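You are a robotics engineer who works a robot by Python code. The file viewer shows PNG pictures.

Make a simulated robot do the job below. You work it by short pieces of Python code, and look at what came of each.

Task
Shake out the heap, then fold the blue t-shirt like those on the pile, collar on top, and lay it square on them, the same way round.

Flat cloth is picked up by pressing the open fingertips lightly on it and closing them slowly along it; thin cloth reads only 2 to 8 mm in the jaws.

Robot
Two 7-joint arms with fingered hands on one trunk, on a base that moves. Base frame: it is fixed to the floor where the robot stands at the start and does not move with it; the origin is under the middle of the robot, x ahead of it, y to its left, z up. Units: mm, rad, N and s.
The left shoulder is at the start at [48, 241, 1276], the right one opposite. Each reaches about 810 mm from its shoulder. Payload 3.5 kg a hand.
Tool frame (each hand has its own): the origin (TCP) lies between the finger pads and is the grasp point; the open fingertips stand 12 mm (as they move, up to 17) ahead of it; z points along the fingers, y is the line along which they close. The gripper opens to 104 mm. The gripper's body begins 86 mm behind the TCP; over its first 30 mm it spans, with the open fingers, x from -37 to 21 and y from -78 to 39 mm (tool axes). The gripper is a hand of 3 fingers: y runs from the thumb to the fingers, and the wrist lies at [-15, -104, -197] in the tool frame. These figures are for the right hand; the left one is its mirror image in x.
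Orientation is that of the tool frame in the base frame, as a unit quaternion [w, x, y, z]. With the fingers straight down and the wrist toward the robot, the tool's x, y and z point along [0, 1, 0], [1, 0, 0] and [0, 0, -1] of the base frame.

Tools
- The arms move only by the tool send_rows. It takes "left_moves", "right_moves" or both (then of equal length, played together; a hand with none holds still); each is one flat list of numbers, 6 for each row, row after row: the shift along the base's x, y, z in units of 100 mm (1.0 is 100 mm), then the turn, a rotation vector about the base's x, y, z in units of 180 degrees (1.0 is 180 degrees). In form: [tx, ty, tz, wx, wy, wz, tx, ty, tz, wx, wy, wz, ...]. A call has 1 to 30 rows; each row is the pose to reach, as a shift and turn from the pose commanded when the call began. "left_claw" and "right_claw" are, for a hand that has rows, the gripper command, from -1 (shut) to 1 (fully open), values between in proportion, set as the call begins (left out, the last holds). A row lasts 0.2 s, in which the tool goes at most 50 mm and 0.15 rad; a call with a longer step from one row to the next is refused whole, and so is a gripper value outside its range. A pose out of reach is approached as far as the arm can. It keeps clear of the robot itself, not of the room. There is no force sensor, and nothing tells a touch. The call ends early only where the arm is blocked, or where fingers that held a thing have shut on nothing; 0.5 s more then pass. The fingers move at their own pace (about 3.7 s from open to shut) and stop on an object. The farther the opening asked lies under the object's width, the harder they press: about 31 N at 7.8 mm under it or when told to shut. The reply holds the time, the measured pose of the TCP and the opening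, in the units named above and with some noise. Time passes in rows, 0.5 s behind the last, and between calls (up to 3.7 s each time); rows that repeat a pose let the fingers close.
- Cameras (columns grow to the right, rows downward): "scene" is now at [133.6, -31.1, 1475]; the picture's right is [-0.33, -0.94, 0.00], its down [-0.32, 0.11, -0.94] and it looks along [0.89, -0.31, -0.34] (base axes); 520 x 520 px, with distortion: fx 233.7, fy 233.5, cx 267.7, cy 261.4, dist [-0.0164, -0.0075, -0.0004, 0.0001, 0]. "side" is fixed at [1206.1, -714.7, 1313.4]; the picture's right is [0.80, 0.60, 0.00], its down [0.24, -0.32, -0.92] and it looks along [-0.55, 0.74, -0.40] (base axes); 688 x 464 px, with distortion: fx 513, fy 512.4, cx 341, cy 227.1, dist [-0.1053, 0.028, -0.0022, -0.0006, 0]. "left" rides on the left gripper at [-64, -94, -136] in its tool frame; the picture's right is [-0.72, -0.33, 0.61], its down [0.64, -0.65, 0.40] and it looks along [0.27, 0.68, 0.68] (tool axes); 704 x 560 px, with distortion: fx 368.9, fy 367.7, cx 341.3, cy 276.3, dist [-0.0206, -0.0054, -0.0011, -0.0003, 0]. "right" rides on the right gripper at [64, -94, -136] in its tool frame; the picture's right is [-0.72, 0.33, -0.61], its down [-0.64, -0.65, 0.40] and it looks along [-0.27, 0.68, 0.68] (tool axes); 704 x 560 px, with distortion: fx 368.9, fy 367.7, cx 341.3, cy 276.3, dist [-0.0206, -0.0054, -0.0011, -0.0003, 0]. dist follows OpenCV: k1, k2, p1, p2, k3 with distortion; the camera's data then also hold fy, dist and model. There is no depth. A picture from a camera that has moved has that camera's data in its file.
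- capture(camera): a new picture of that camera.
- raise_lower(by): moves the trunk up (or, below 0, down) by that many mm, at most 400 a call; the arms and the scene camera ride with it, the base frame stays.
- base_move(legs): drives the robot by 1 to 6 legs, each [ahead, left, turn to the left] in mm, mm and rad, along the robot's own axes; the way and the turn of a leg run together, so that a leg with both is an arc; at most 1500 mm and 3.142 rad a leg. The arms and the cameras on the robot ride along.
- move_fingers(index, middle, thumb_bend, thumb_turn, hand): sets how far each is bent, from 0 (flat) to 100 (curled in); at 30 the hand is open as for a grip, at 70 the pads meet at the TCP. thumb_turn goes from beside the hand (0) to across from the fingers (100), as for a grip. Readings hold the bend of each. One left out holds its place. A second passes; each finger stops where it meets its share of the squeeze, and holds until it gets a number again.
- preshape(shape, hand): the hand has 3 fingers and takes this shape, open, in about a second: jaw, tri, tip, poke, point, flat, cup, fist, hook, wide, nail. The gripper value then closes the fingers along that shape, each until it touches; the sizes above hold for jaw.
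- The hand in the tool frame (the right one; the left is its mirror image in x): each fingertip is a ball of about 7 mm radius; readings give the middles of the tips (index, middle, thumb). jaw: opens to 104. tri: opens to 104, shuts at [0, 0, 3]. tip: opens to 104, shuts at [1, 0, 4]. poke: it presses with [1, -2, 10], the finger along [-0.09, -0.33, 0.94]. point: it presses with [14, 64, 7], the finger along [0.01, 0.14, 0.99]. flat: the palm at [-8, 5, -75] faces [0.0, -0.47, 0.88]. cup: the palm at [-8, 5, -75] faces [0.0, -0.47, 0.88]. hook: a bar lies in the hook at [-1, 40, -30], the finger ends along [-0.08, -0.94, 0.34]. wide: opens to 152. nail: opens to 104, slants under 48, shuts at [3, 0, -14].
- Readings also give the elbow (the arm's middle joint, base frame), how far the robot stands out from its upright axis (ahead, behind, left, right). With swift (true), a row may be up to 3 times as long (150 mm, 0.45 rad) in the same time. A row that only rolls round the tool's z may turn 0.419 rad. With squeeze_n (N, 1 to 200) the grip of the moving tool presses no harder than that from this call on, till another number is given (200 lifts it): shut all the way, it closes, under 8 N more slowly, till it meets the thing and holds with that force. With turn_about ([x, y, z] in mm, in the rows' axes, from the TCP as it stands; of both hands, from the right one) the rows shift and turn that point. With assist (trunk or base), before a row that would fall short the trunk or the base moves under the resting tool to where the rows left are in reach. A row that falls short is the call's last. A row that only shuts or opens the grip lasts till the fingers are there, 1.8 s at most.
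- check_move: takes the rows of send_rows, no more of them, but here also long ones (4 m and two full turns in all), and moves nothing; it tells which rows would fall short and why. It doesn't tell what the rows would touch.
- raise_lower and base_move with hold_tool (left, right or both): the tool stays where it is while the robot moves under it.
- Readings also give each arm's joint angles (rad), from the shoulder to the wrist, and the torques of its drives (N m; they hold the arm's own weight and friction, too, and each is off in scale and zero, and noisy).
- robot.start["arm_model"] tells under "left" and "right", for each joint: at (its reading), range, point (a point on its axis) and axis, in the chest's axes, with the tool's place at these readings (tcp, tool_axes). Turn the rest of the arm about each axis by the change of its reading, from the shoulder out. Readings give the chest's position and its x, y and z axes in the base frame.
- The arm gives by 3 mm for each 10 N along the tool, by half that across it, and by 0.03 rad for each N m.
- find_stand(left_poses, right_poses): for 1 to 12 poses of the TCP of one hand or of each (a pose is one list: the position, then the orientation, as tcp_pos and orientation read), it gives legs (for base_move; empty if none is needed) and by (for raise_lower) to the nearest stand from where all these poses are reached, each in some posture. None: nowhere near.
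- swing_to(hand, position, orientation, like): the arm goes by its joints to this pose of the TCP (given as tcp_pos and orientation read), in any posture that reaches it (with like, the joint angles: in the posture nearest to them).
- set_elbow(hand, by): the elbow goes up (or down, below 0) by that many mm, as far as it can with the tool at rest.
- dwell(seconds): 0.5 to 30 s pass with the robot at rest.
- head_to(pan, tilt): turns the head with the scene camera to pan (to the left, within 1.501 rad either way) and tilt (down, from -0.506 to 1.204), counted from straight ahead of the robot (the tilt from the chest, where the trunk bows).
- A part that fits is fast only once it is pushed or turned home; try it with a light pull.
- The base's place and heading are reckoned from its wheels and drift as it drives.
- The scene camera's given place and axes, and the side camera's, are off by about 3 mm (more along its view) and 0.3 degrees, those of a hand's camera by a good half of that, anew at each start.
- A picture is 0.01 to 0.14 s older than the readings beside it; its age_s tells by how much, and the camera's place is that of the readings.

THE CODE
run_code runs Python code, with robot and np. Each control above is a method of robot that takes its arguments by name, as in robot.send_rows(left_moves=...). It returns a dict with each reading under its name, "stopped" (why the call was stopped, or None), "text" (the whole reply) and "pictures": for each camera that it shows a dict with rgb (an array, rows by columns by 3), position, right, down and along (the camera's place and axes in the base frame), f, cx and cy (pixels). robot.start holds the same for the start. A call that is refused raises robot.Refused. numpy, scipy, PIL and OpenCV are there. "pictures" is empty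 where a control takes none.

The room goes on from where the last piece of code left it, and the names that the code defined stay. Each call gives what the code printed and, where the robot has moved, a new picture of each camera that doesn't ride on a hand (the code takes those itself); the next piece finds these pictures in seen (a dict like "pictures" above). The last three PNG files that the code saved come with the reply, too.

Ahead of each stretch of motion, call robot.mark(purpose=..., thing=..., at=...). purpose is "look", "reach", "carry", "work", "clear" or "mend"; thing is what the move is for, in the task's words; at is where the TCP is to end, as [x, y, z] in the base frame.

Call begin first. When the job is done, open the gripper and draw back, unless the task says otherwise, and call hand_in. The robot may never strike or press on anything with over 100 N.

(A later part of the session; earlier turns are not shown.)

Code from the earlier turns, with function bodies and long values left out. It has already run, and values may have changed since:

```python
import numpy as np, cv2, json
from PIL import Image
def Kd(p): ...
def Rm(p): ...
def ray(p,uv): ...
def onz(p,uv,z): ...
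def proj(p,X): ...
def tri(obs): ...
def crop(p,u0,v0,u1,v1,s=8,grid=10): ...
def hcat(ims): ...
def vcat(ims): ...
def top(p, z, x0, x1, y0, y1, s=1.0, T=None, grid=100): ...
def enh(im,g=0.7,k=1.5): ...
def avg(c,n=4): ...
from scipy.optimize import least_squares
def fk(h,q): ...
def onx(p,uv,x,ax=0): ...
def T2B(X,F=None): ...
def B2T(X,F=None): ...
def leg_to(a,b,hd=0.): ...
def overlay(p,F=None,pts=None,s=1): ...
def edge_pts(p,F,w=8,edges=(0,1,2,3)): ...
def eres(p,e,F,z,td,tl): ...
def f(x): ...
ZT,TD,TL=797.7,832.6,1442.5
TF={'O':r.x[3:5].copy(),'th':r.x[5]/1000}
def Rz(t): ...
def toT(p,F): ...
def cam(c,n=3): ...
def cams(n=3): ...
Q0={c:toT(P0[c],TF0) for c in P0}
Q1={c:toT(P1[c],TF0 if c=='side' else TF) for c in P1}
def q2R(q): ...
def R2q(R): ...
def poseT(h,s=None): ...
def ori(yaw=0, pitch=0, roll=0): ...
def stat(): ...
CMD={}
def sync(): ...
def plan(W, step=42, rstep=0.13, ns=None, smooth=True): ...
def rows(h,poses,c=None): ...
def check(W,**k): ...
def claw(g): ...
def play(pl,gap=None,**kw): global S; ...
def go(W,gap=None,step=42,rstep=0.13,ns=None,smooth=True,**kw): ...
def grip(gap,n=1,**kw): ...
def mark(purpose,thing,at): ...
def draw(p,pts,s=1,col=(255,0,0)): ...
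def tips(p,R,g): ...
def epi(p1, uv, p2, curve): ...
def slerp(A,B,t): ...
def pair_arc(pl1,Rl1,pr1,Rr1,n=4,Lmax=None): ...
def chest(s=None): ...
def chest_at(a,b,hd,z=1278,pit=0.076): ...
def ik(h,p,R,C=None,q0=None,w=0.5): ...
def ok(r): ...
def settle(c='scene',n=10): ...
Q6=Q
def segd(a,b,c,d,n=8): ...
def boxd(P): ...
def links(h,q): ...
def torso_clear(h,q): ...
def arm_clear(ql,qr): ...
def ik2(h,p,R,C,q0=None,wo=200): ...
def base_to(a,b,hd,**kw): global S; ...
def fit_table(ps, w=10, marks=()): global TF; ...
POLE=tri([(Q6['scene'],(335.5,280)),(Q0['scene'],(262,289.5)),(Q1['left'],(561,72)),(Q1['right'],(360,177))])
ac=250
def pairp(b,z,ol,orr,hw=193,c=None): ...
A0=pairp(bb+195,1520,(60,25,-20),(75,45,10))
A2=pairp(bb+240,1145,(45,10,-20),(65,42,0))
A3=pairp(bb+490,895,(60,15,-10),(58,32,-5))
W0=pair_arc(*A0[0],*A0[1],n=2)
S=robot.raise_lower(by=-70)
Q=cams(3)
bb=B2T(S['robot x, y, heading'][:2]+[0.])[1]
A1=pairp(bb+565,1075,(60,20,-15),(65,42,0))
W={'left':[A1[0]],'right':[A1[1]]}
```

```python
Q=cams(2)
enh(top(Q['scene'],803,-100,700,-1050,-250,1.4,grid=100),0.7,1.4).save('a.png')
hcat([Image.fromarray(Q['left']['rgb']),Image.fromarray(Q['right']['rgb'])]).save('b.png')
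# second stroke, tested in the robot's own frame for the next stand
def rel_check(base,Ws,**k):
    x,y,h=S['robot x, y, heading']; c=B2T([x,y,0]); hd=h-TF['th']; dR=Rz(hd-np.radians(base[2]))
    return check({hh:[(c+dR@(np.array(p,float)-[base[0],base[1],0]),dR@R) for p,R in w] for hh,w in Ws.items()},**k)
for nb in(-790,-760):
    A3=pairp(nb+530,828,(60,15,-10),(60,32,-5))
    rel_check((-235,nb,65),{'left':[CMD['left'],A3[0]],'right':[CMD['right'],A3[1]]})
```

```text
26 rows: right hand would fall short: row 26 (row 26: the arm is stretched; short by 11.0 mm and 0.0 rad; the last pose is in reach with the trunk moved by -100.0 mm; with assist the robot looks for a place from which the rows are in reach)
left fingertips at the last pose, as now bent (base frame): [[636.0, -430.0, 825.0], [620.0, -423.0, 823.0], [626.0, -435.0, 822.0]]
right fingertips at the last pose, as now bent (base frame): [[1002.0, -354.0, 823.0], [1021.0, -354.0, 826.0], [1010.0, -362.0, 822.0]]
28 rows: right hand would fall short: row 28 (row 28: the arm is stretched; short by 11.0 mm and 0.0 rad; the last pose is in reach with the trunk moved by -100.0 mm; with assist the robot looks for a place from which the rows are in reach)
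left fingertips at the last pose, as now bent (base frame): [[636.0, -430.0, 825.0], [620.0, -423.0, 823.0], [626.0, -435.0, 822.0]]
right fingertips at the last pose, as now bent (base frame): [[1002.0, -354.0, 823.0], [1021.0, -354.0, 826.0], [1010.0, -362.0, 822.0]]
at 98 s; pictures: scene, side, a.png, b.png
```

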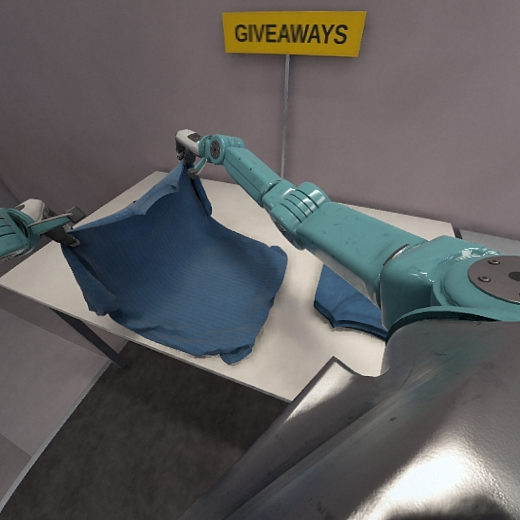

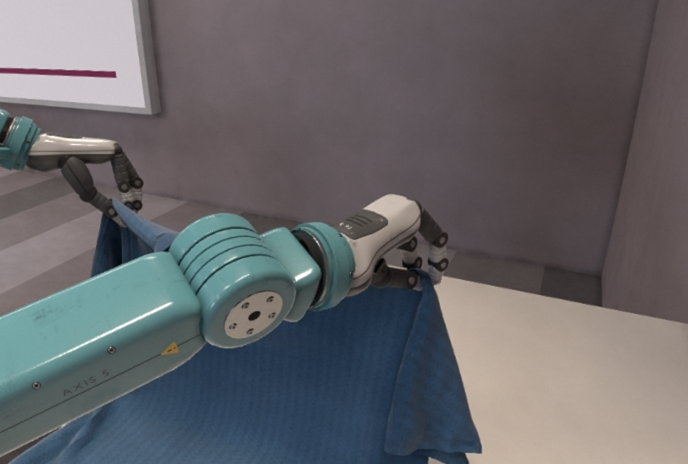

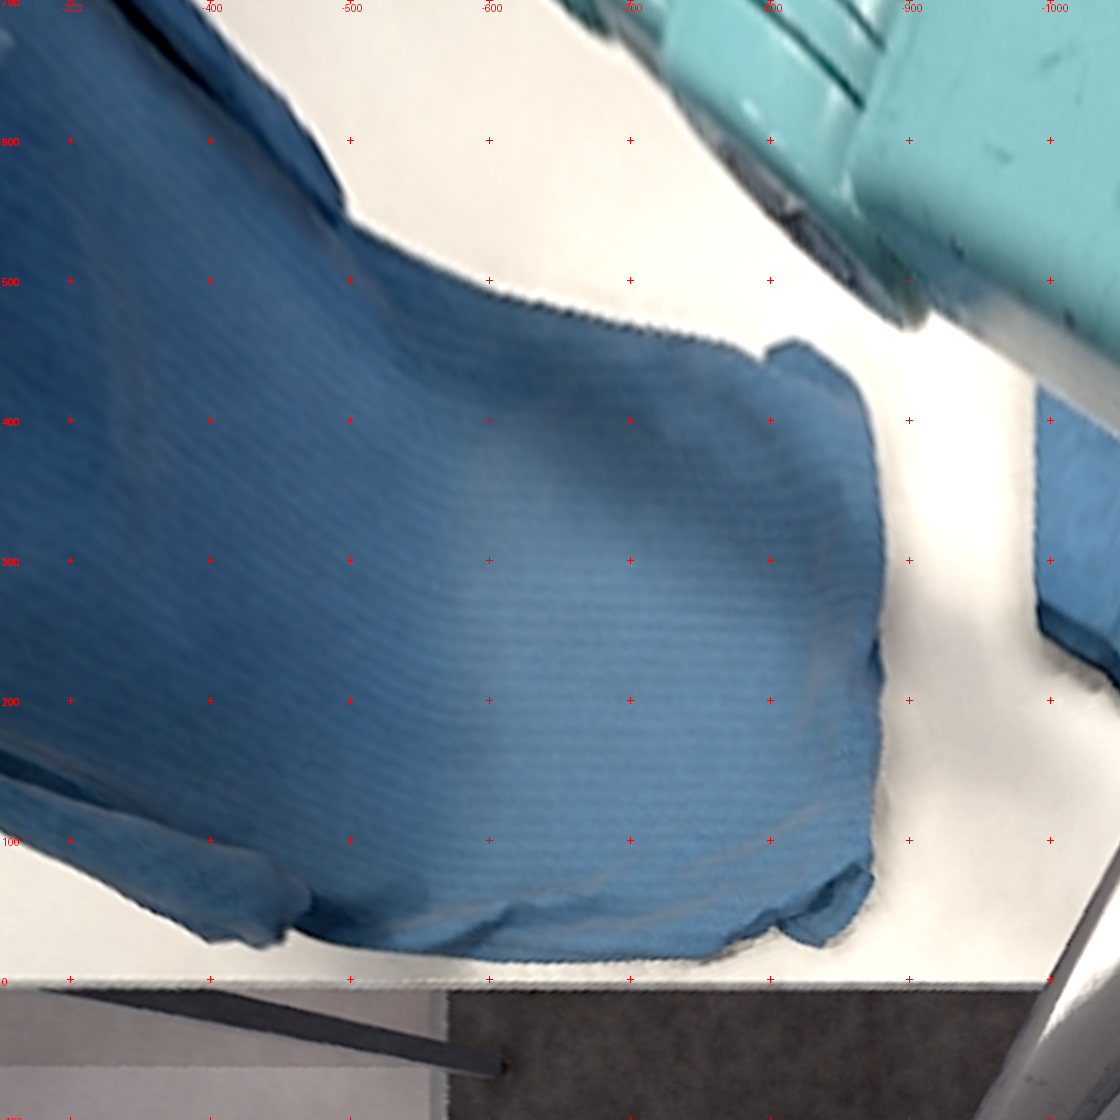

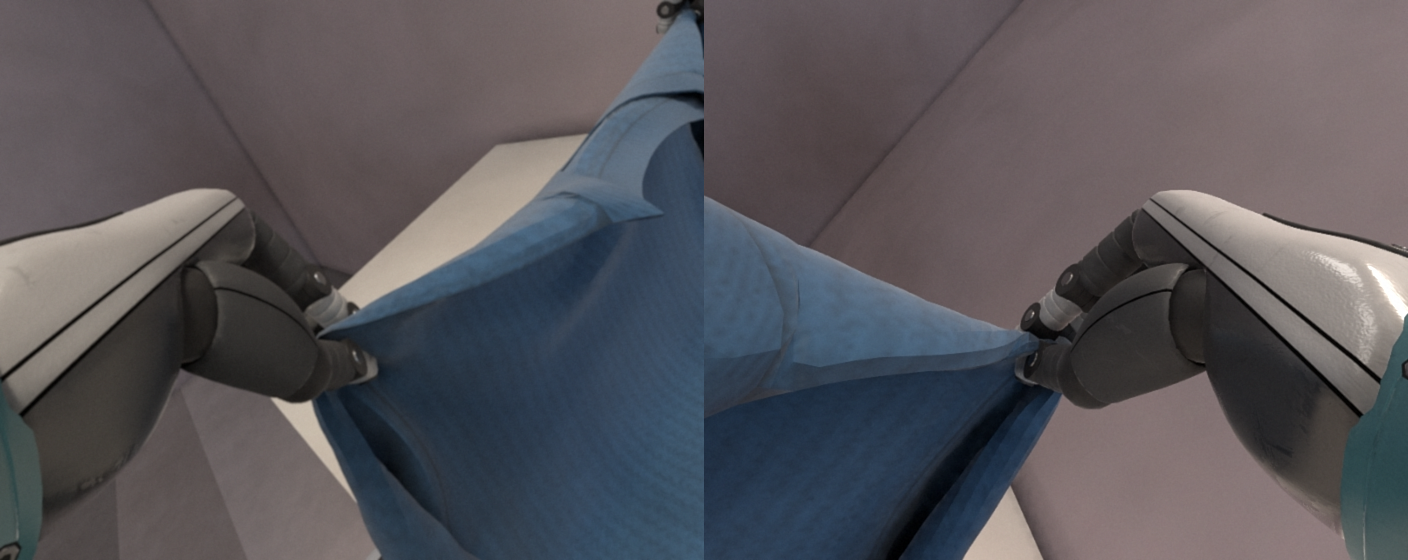

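```python
mark('work','lay the t-shirt flat, face down',(443,-265,830))
base_to(-228,-780,67,hold_tool='both'); stat()
Q=cams(1); fit_table([Q['scene']['raw']]); stat()
bb=B2T(S['robot x, y, heading'][:2]+[0.])[1]
A3=pairp(bb+515,835,(62,15,-10),(62,32,-5))
W={'left':[A3[0]],'right':[A3[1]]}
if ok(check(W,step=30)):
    go(W,step=30); stat(); Q=cams(1)
    enh(top(Q['scene'],803,-100,700,-1050,-50,1.2,grid=100),0.7,1.4).save('a.png')
```

```text
leg [280.715, 106.868, 0.086]
t 104.8 stopped None base [-229.7 -785.4] 67.4 chest [-213.5 -744.3 1207. ] pitch 0.019 -0.127
left [  51.7 -520.1 1074. ] z [0.39, 0.17, -0.91] y [0.38, 0.86, 0.33] gap 0.0 q [1.95, -0.22, -1.65, 2.05, 0.8, -1.76, 2.3] tq [9.83, 2.96, 6.35, -1.5, -0.42, -0.31, 0.03] elb [-232. -413. 1274.]
right [ 436.5 -518.  1073.6] z [0.28, 0.61, -0.74] y [0.31, 0.68, 0.67] gap 0.0 q [-0.12, 0.9, 0.65, 1.98, 1.03, -0.69, -0.0] tq [3.85, 10.57, 5.88, 3.09, 0.09, 0.94, 0.06] elb [ 235.7 -933.5 1030. ]
table [421.9  97.7 247.8] n [[60, 38, 0, 2]] med 0.12 base shift [2.7 3.4] dth 0.3
t 104.8 stopped None base [-227.1 -781.9] 67.1 chest [-210.6 -740.9 1207. ] pitch 0.019 -0.127
left [  55.8 -518.2 1074. ] z [0.39, 0.17, -0.91] y [0.39, 0.86, 0.33] gap 0.0 q [1.95, -0.22, -1.65, 2.05, 0.8, -1.76, 2.3] tq [9.83, 2.96, 6.35, -1.5, -0.42, -0.31, 0.03] elb [-227.3 -409.5 1274. ]
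right [ 440.6 -518.  1073.6] z [0.28, 0.61, -0.74] y [0.31, 0.68, 0.67] gap 0.0 q [-0.12, 0.9, 0.65, 1.98, 1.03, -0.69, -0.0] tq [3.85, 10.57, 5.88, 3.09, 0.09, 0.94, 0.06] elb [ 237.6 -932.5 1030. ]
12 rows: every row is in reach
left fingertips at the last pose, as now bent (base frame): [[550.0, -147.0, 833.0], [533.0, -141.0, 831.0], [540.0, -153.0, 830.0]]
right fingertips at the last pose, as now bent (base frame): [[912.0, -50.0, 831.0], [930.0, -49.0, 834.0], [920.0, -58.0, 831.0]]
t 108.9 stopped None base [-227.1 -782. ] 67.1 chest [-210.6 -741.5 1207.5] pitch 0.019 -0.126
left [  56.9 -267.7  834.9] z [0.27, 0.15, -0.95] y [0.42, 0.87, 0.26] gap 0.0 q [1.38, 0.08, -1.87, 1.32, 0.3, -0.98, 1.85] tq [14.26, 0.77, 5.85, 0.41, -0.42, -0.13, 0.09] elb [-309.7 -368.  1103. ]
right [ 442.9 -267.4  835.5] z [0.32, 0.43, -0.84] y [0.36, 0.77, 0.53] gap 0.0 q [0.89, 0.41, -0.32, 0.66, 0.6, -0.19, -0.18] tq [13.69, 4.96, 2.31, 4.67, 0.08, 0.87, 0.05] elb [ 204.7 -663.2 1022. ]
at 109 s; pictures: scene, side, a.png
```

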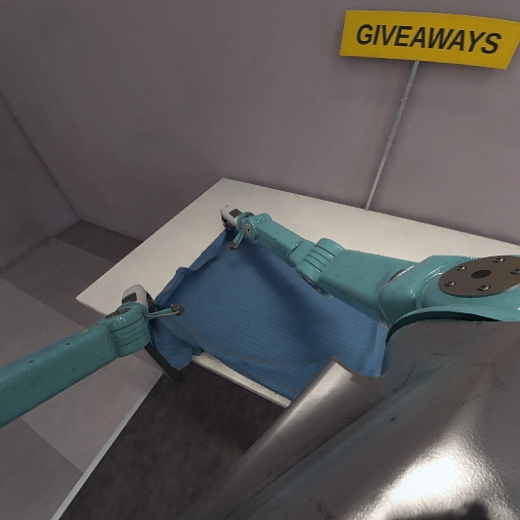

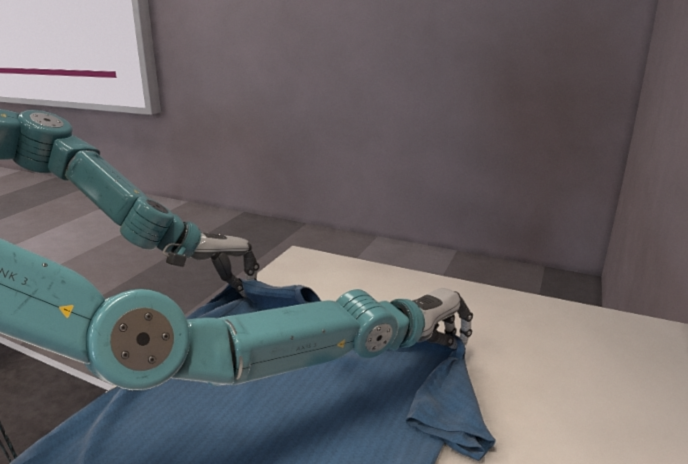

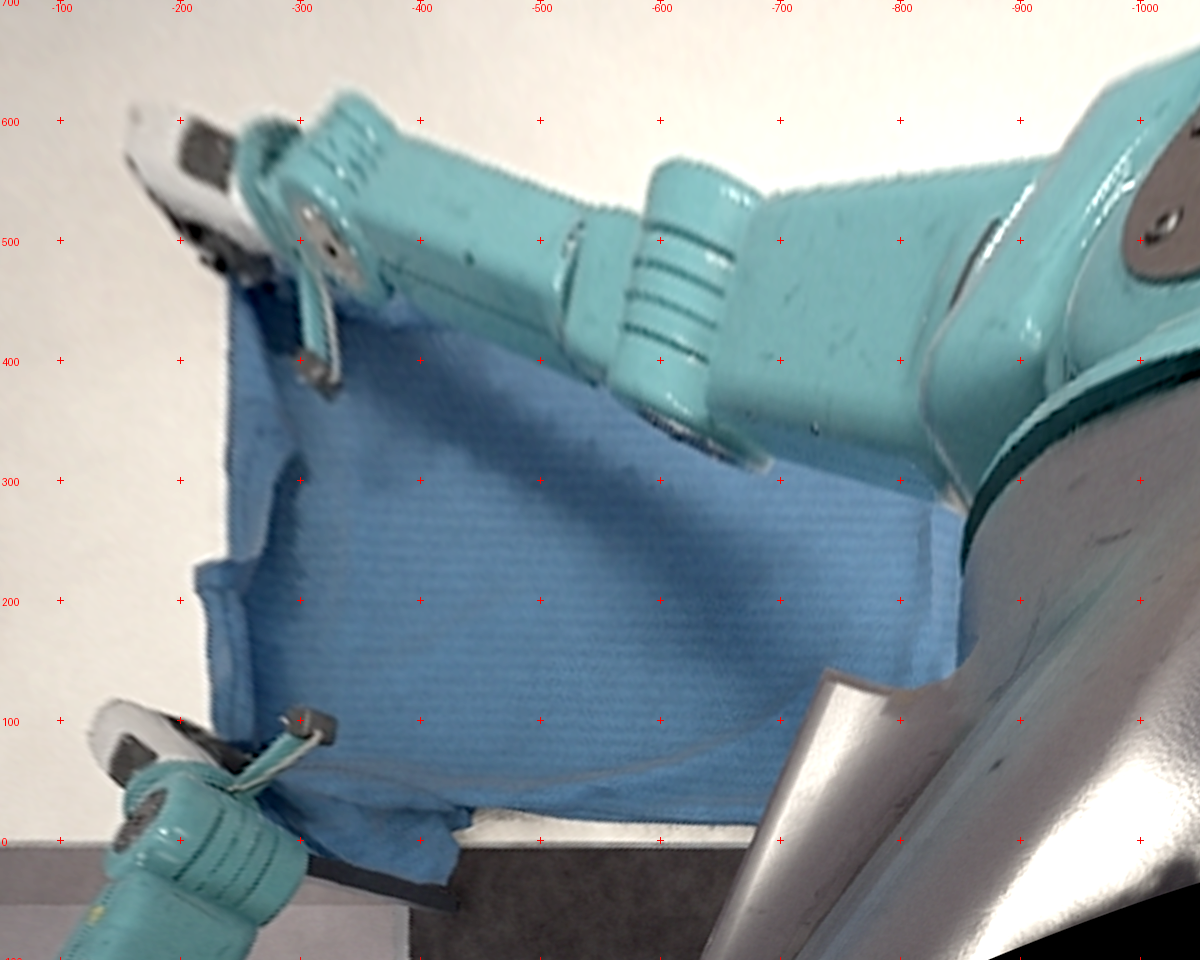

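```python
mark('work','draw the t-shirt smooth',(450,-157,835))
base_to(-220,-672,67.1); stat()
Q=cams(1); fit_table([Q['scene']['raw']]); Q=cams(1)
enh(top(Q['scene'],803,-100,700,-1050,-50,1.2,grid=100),0.7,1.4).save('a.png')
hcat([Image.fromarray(Q['left']['rgb']),Image.fromarray(Q['right']['rgb'])]).save('b.png')
pl,pr=CMD['left'][0],CMD['right'][0]
for nb in(-430,-380):
  for pit in(-25,-40):
    rel_check((-222,nb,65),{'left':[CMD['left'],(pl+[0,10,-10],ori(70,pit,-5))],'right':[CMD['right'],(pr+[0,10,-10],ori(70,pit,0))]})
```

```text
leg [104.125, 36.284, 0.0]
t 111.0 stopped None base [-221.3 -671.3] 67.2 chest [-203.7 -631.  1207.4] pitch 0.019 -0.127
left [  62.7 -156.6  834.7] z [0.27, 0.15, -0.95] y [0.41, 0.87, 0.26] gap 0.0 q [1.38, 0.08, -1.87, 1.32, 0.3, -0.98, 1.85] tq [14.13, -0.15, 5.93, 0.3, -0.28, 0.0, 0.06] elb [-303.5 -258.2 1103. ]
right [ 448.8 -156.   834.8] z [0.32, 0.43, -0.84] y [0.36, 0.77, 0.53] gap 0.0 q [0.89, 0.41, -0.32, 0.66, 0.6, -0.19, -0.18] tq [13.09, 4.89, 2.31, 4.77, 0.07, 0.84, 0.11] elb [ 211.  -552.4 1022. ]
table [420.9  96.4 248.8] n [[66, 53, 0, 12]] med 0.04 base shift [0.7 1.3] dth 0.06
15 rows: every row is in reach
left fingertips at the last pose, as now bent (base frame): [[572.0, -255.0, 822.0], [556.0, -253.0, 819.0], [564.0, -261.0, 825.0]]
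right fingertips at the last pose, as now bent (base frame): [[931.0, -147.0, 823.0], [948.0, -144.0, 818.0], [939.0, -152.0, 826.0]]
17 rows: right hand would fall short: row 17 (row 17: the arm is stretched; short by 4.0 mm and 0.105 rad; the last pose is in reach with the trunk moved by -150.0 mm; with assist the robot looks for a place from which the rows are in reach)
left fingertips at the last pose, as now bent (base frame): [[572.0, -256.0, 822.0], [556.0, -254.0, 819.0], [564.0, -261.0, 826.0]]
right fingertips at the last pose, as now bent (base frame): [[931.0, -148.0, 824.0], [948.0, -146.0, 817.0], [939.0, -151.0, 827.0]]
17 rows: left hand would fall short: row 8, 9, 10 (row 8: the arm would meet the robot's body; short by 13.0 mm and 0.0 rad; another posture of the arm reaches the last pose; with assist the robot looks for a place from which the rows are in reach)
left fingertips at the last pose, as now bent (base frame): [[587.0, -303.0, 822.0], [570.0, -301.0, 819.0], [578.0, -309.0, 825.0]]
right fingertips at the last pose, as now bent (base frame): [[945.0, -195.0, 823.0], [962.0, -192.0, 818.0], [953.0, -200.0, 826.0]]
19 rows: left hand would fall short: row 8, 9, 10 (row 8: the arm would meet the robot's body; short by 13.0 mm and 0.0 rad; another posture of the arm reaches the last pose; with assist the robot looks for a place from which the rows are in reach)
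left fingertips at the last pose, as now bent (base frame): [[586.0, -304.0, 822.0], [570.0, -302.0, 819.0], [578.0, -309.0, 826.0]]
right fingertips at the last pose, as now bent (base frame): [[945.0, -196.0, 824.0], [962.0, -194.0, 817.0], [953.0, -199.0, 827.0]]
at 114 s; pictures: scene, side, a.png, b.png
```

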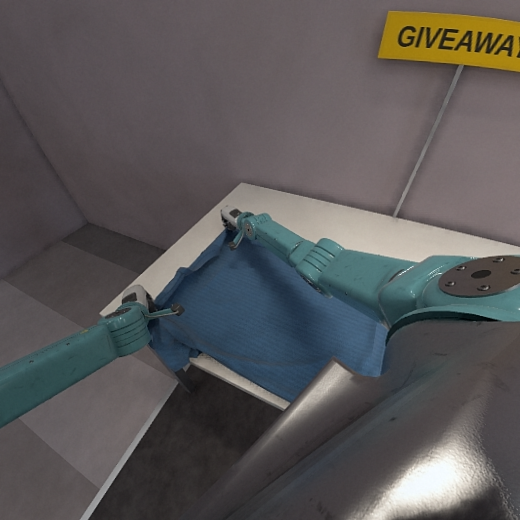

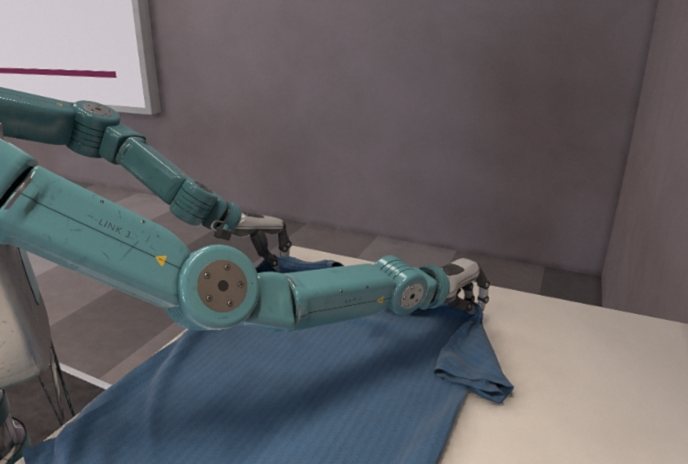

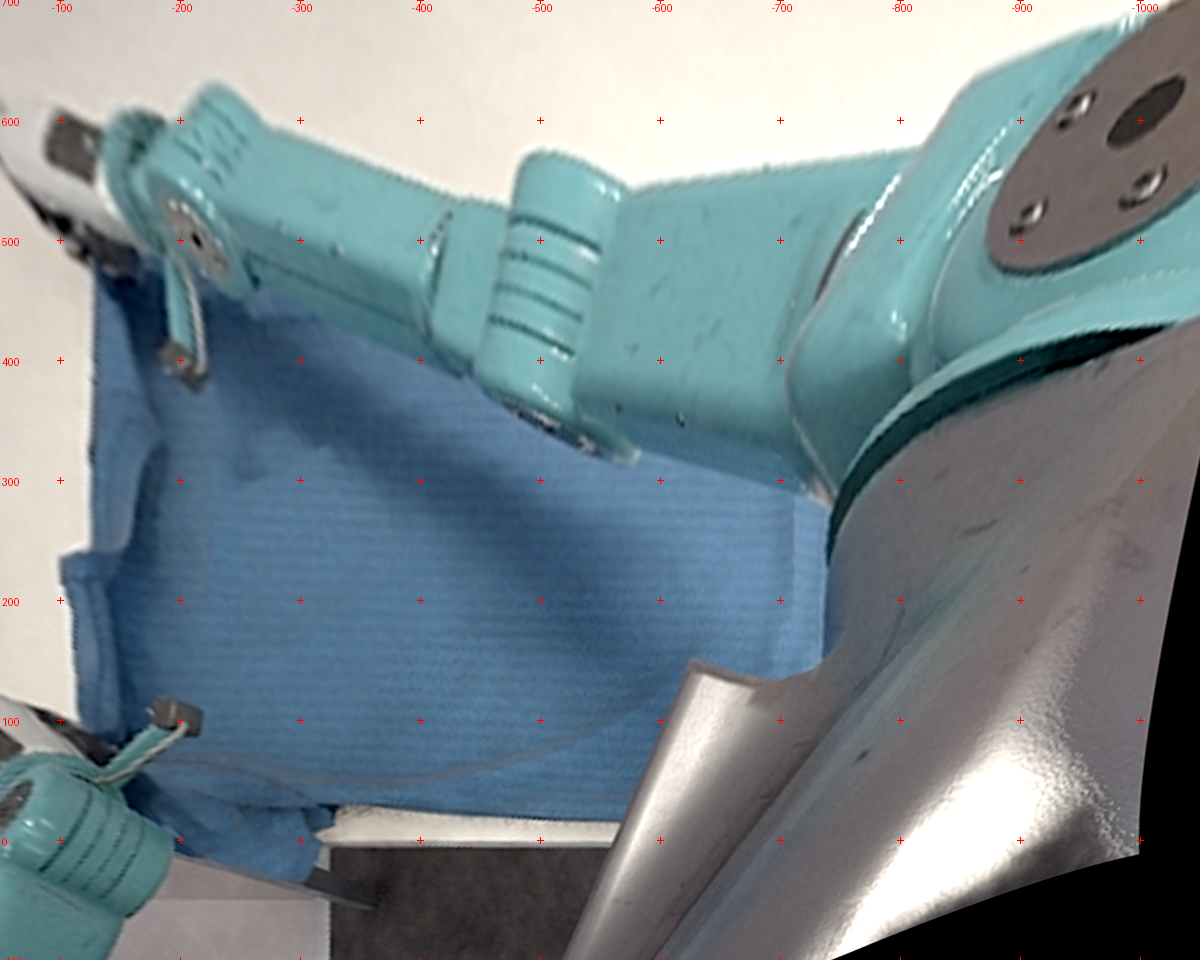

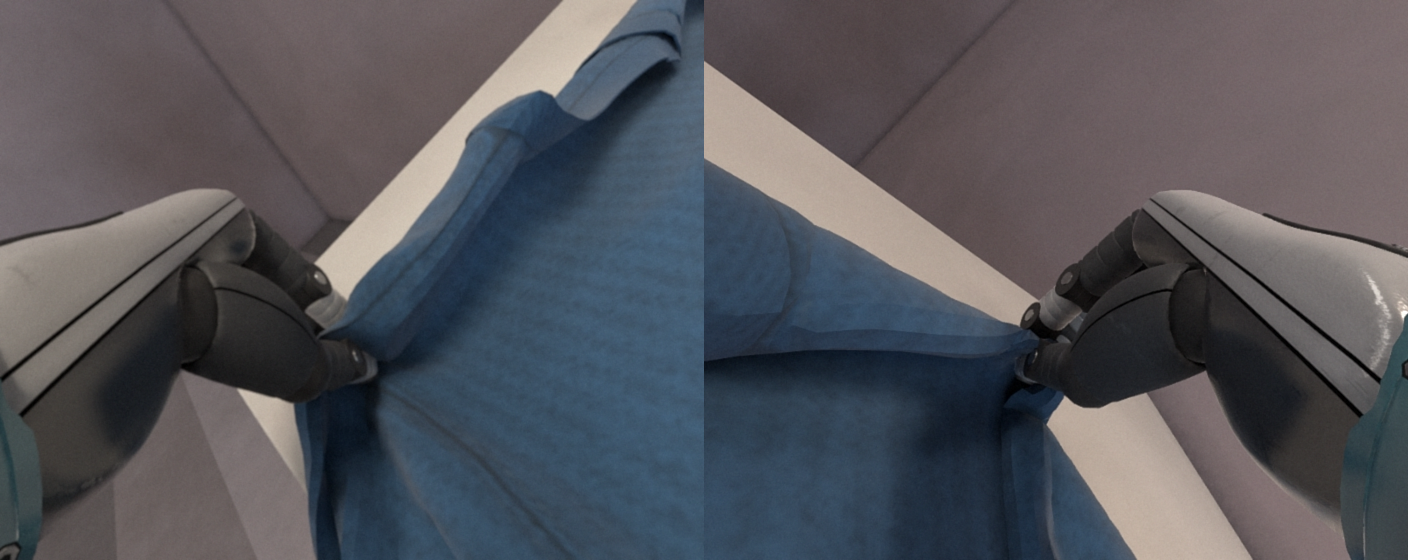

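```python
mark('work','roll the collar edge out flat',(449,-146,822))
base_to(-218,-440,65,hold_tool='both')
Q=cams(1); fit_table([Q['scene']['raw']]); stat()
pl,pr=CMD['left'][0],CMD['right'][0]
for pit in(-38,-33,-28,-22):
    W={'left':[(pl+[-3,10,-12],ori(75,pit-5,0))],'right':[(pr+[3,10,-12],ori(75,pit,0))]}
    if ok(check(W)):
        go(W); stat(); break
Q=cams(1)
enh(top(Q['scene'],803,-100,700,-900,0,1.2,grid=100),0.7,1.4).save('a.png')
hcat([Image.fromarray(Q['left']['rgb']),Image.fromarray(Q['right']['rgb'])]).save('b.png')
```

```text
leg [211.262, 90.927, -0.037]
table [422.   94.3 250.2] n [[66, 44, 0, 6]] med 0.08 base shift [-1.2  2.5] dth 0.07
t 118.9 stopped None base [-213.8 -442.9] 64.7 chest [-196.6 -397.1 1207.1] pitch 0.024 -0.126
left [  65.6 -152.3  834.9] z [0.27, 0.15, -0.95] y [0.42, 0.87, 0.26] gap 0.0 q [1.21, -0.14, -1.94, 1.73, 0.15, -1.66, 2.08] tq [10.14, -1.95, 5.82, 1.36, -0.34, -0.13, 0.03] elb [-236.7  -74.1 1057. ]
right [ 451.3 -151.5  835.6] z [0.32, 0.43, -0.84] y [0.36, 0.77, 0.53] gap 0.0 q [0.03, 0.73, 0.08, 1.58, 0.62, -0.33, 0.03] tq [6.02, 9.1, 4.95, 3.66, 0.05, 0.84, 0.05] elb [ 216.3 -559.3  979. ]
10 rows: right hand would fall short: row 10 (row 10: the arm is stretched; short by 2.0 mm and 0.105 rad; the last pose is in reach with the trunk moved by -150.0 mm; with assist the robot looks for a place from which the rows are in reach)
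left fingertips at the last pose, as now bent (base frame): [[524.0, -30.0, 819.0], [507.0, -28.0, 818.0], [516.0, -34.0, 825.0]]
right fingertips at the last pose, as now bent (base frame): [[891.0, 67.0, 822.0], [908.0, 70.0, 816.0], [900.0, 64.0, 826.0]]
9 rows: every row is in reach
left fingertips at the last pose, as now bent (base frame): [[524.0, -30.0, 819.0], [507.0, -28.0, 818.0], [516.0, -35.0, 824.0]]
right fingertips at the last pose, as now bent (base frame): [[891.0, 67.0, 822.0], [908.0, 71.0, 816.0], [900.0, 64.0, 825.0]]
t 121.6 stopped None base [-213.8 -442.8] 64.7 chest [-196.9 -397.1 1208. ] pitch 0.023 -0.126
left [  62.4 -142.2  823.2] z [-0.16, -0.59, -0.79] y [0.2, 0.76, -0.61] gap 0.0 q [1.2, -0.19, -1.46, 1.12, 1.05, -1.53, 1.47] tq [12.43, -1.62, 4.79, 2.12, 0.21, -0.02, 0.0] elb [-220.   -81.4 1069. ]
right [ 453.7 -141.9  824.7] z [-0.13, -0.5, -0.86] y [0.23, 0.82, -0.52] gap 0.0 q [1.29, 0.51, -0.57, 0.23, 0.78, -1.3, -0.56] tq [13.19, 3.6, 1.2, 3.59, 0.05, 0.16, 0.05] elb [ 260.  -303.2 1120. ]
at 122 s; pictures: scene, side, a.png, b.png
```

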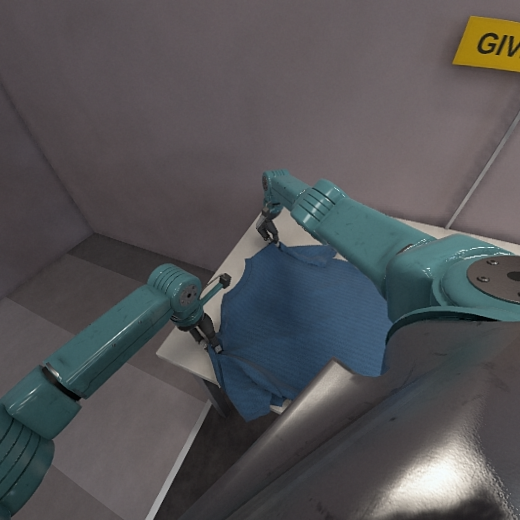

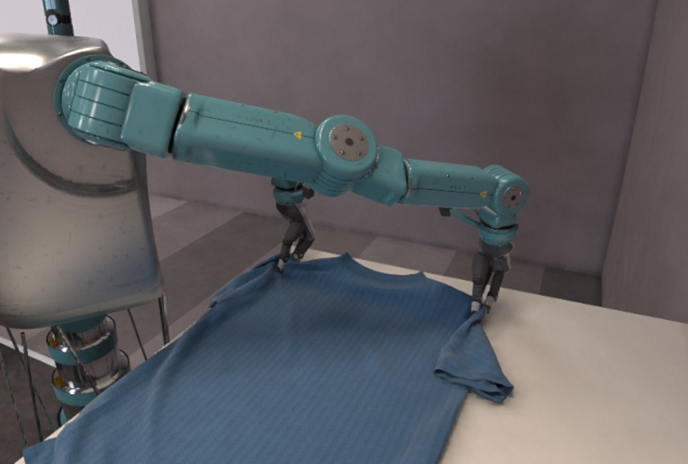

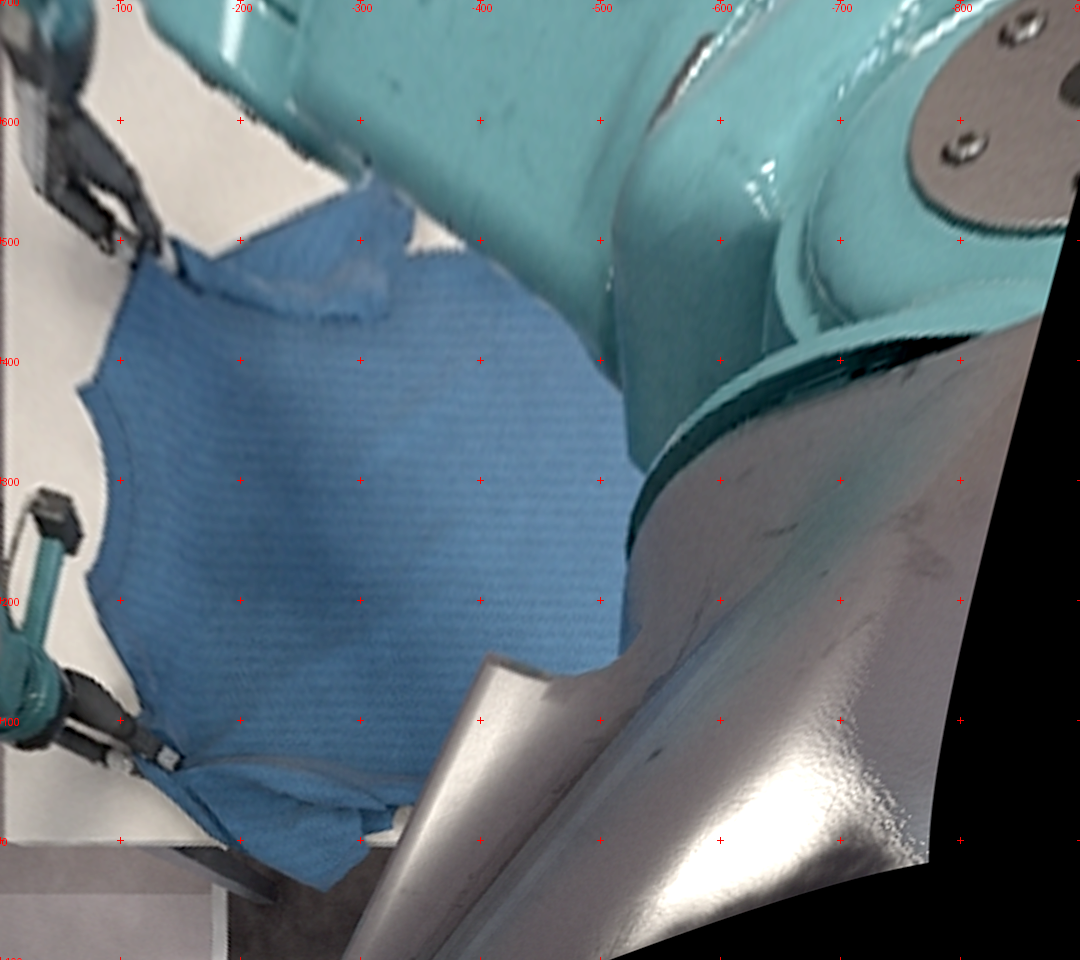

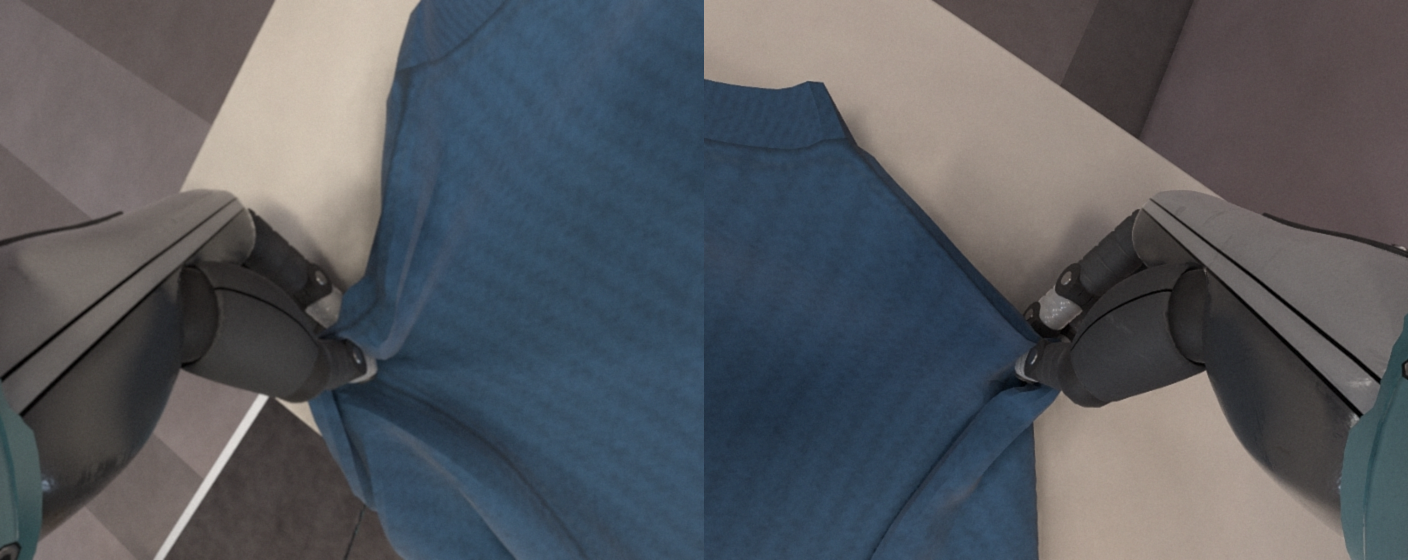

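```python
def rob(f,l,z):
    x,y,h=S['robot x, y, heading']; return B2T([x,y,0])+Rz(h-TF['th'])@np.array([f,l,z])
def hdg(): return np.degrees(S['robot x, y, heading'][2]-TF['th'])
pl,pr=CMD['left'][0],CMD['right'][0]
W={'left':[(pl+[-5,40,10],ori(75,-28,0)),(pl+[-30,80,100],ori(72,-5,0)),(rob(500,400,1010),ori(hdg(),10,0))],
   'right':[(pr+[0,35,10],ori(75,-20,0)),(pr+[-10,45,100],ori(72,-3,0)),(rob(500,-400,1010),ori(hdg(),10,0))]}
if ok(check(W,step=[25,40,45])):
    mark('clear','the t-shirt\'s shoulders',W['right'][1][0])
    play({h:[(CMD[h][0]+[0,0,3],CMD[h][1])]*4 for h in CMD},gap={'left':24,'right':24})
    go(W,step=[25,40,45],gap={'left':55,'right':55})
    mark('reach','the t-shirt\'s far side',(470,-740,805))
    base_to(-215,-450,0)
    S=robot.head_to(pan=0.0,tilt=0.8)
    Q=cams(1); fit_table([Q['scene']['raw']],w=14); stat(); Q=cams(3); Q8=Q
    enh(top(Q['scene'],803,-100,700,-900,0,1.4,grid=50),0.7,1.4).save('a.png')
    enh(top(Q['side'],803,-100,700,-900,0,1.4,grid=50),0.7,1.4).save('b.png')
    hcat([Image.fromarray(Q['left']['rgb']),Image.fromarray(Q['right']['rgb'])]).save('c.png')
```

```text
21 rows: every row is in reach
left fingertips at the last pose, as now bent (base frame): [[34.0, 179.0, 1006.0], [16.0, 185.0, 1007.0], [23.0, 174.0, 1006.0]]
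right fingertips at the last pose, as now bent (base frame): [[806.0, 28.0, 1008.0], [824.0, 31.0, 1006.0], [814.0, 22.0, 1008.0]]
leg [-5.153, -5.722, -1.129]
table [430.7  93.2 232.4] n [[66, 66, 4, 35]] med 0.13 base shift [-0.2 -0.6] dth -1.02
t 133.0 stopped None base [-218.9 -448.6] 2.2 chest [-172.2 -444.3 1207.3] pitch 0.122 -0.126
left [ 265.6  -33.8 1010.2] z [0.18, 0.0, -0.98] y [0.98, 0.03, 0.18] gap 53.7 q [1.55, 1.51, -1.48, 2.09, 0.98, -0.87, 0.8] tq [7.02, 2.77, 6.72, -0.4, -0.05, 0.54, 0.1] elb [-124.7   97.2 1200. ]
right [ 291.  -832.8 1010.8] z [0.2, 0.0, -0.98] y [0.98, 0.03, 0.2] gap 52.8 q [0.26, 1.06, 0.12, 2.11, 0.87, -1.26, 0.44] tq [6.08, 9.57, 5.51, 1.91, -0.14, 0.61, 0.12] elb [ -86.3 -947.7 1067. ]
at 133 s; pictures: scene, side, a.png, b.png, c.png
```

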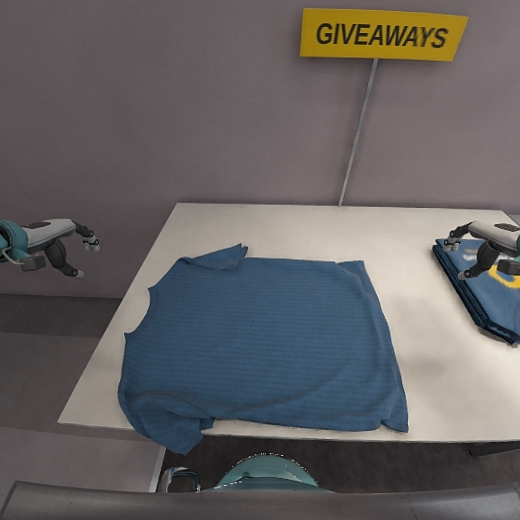

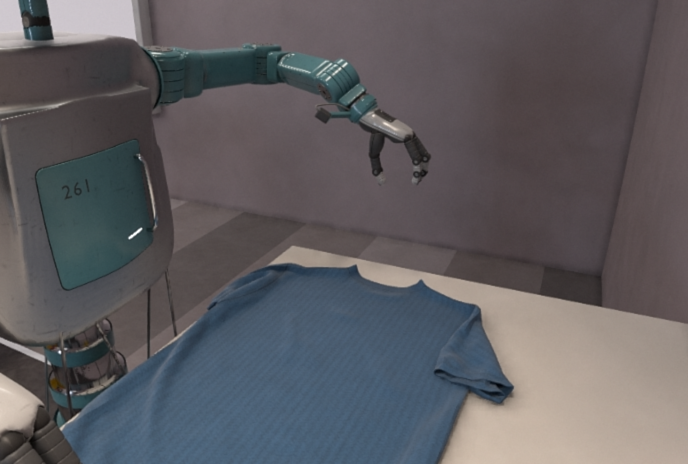

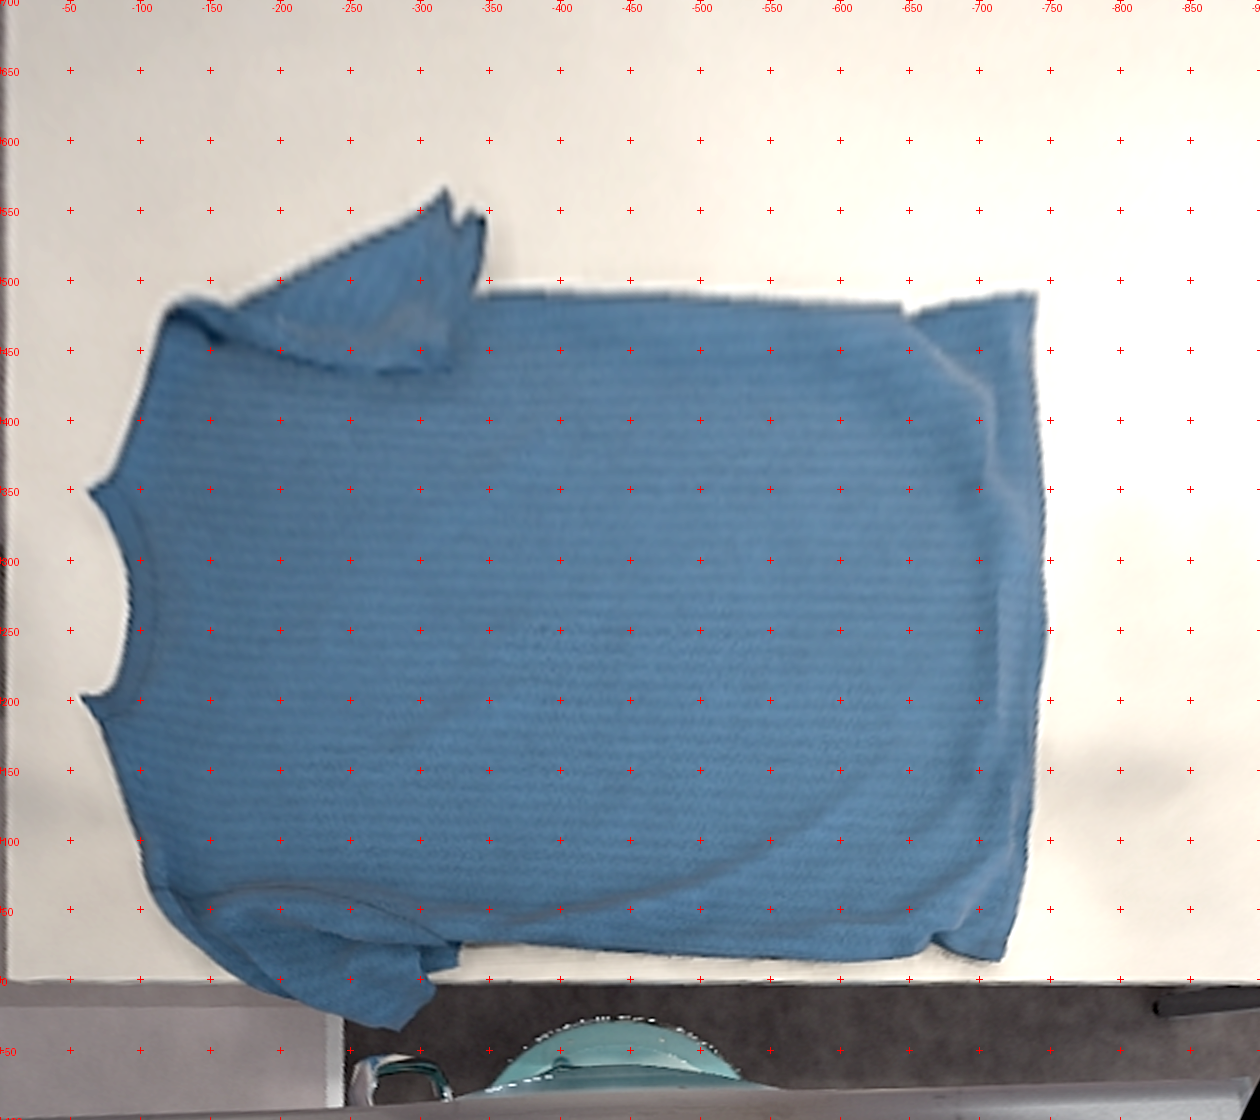

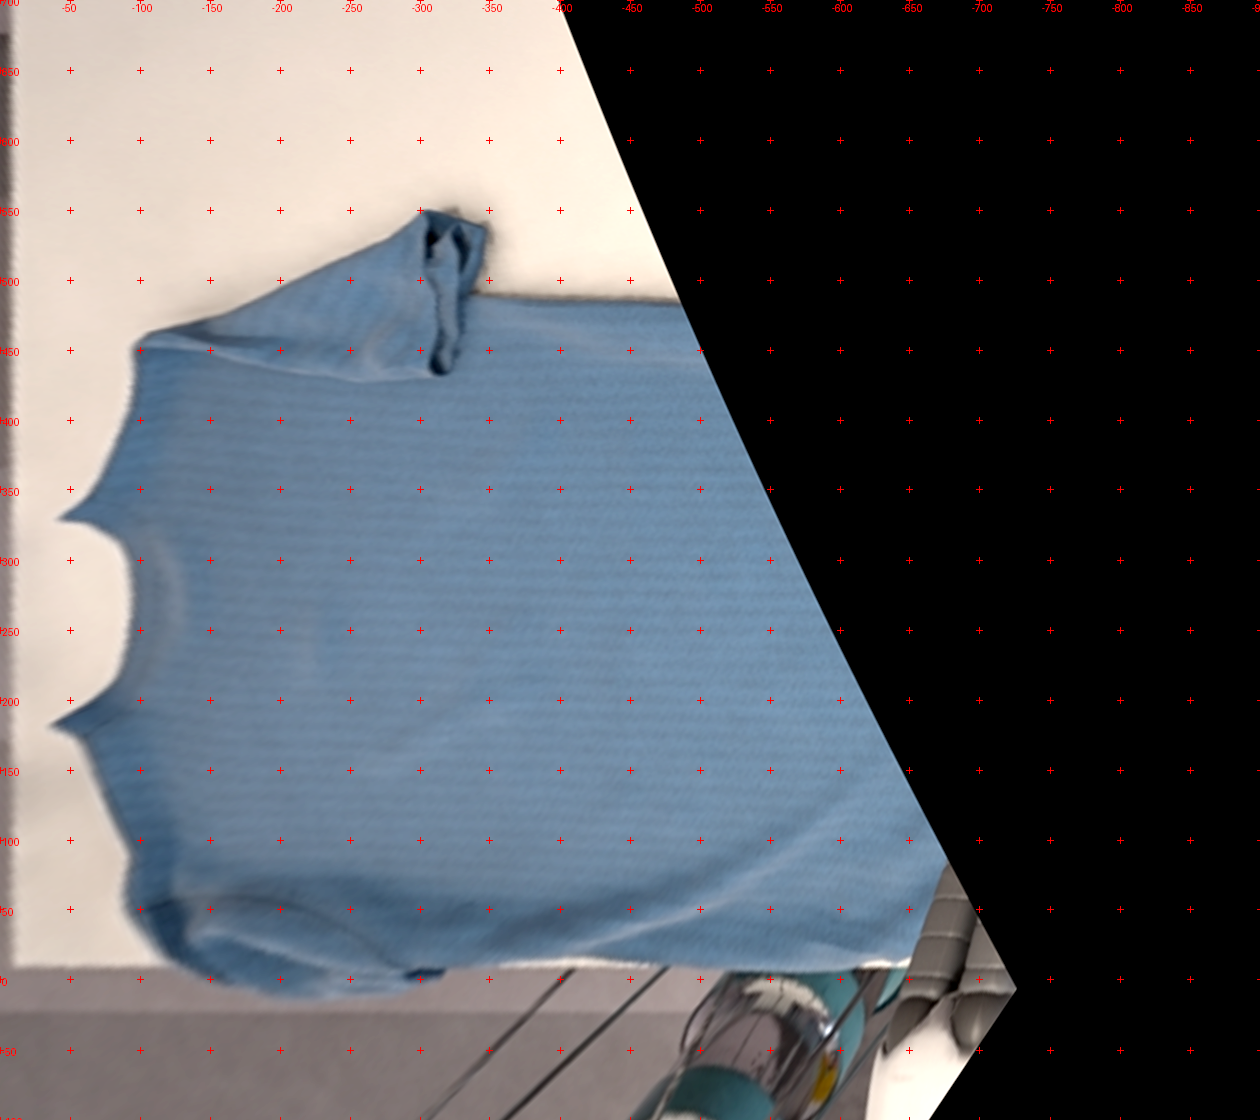

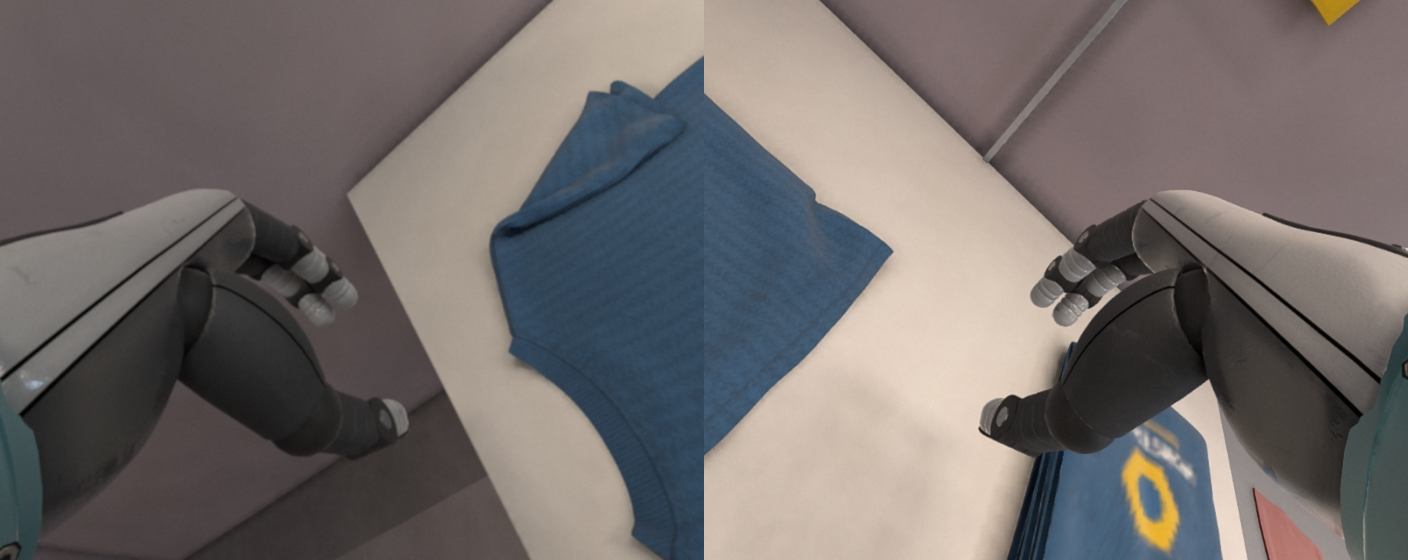

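```python
def px(p,X): return proj(p,X)[0]
def tri_top(items):
    # items: (picture, point read in a top view at height z)
    return tri([(p,px(p,X)) for p,X in items])
print('collar far',tri_top([(Q['scene'],(350,-62,803)),(Q['side'],(330,-41,803))]))
print('collar near',tri_top([(Q['scene'],(203,-56,803)),(Q['side'],(182,-36,803))]))
print('shoulder far',tri_top([(Q['scene'],(478,-118,803)),(Q['side'],(455,-97,803))]))
print('sleeve tip',tri_top([(Q['scene'],(567,-318,803)),(Q['side'],(550,-304,803))]))
print('hem far',tri([(Q['scene'],px(Q['scene'],(491,-741,803))),(Q['right'],(189,251))]))
hcat([enh(top(Q['left'],810,330,600,-380,-40,2.2,grid=50),0.7,1.7),enh(top(Q['right'],803,280,550,-800,-550,2.2,grid=50),0.7,1.7)]).save('a.png')
enh(crop(Q['side'],400,260,530,420,6),0.7,1.4).save('b.png')
enh(crop(Q['scene'],300,250,430,445,5),0.7,1.5).save('c.png')
```

```text
collar far (array([337.8, -72.9, 820.3]), [0.7013866102279491, 0.70138661022818])
collar near (array([194.9, -67.4, 820.2]), [0.3597273941284717, 0.3597273941285589])
shoulder far (array([ 459.1, -129.1,  822.3]), [0.037271046560161336, 0.0372710465601756])
sleeve tip (array([ 550.5, -321.3,  817.2]), [0.3522845456758001, 0.3522845456759514])
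hem far (array([ 479.4, -735.1,  813.5]), [0.8641043651832637, 0.8641043651832283])
at 133 s; pictures: a.png, b.png, c.png
```

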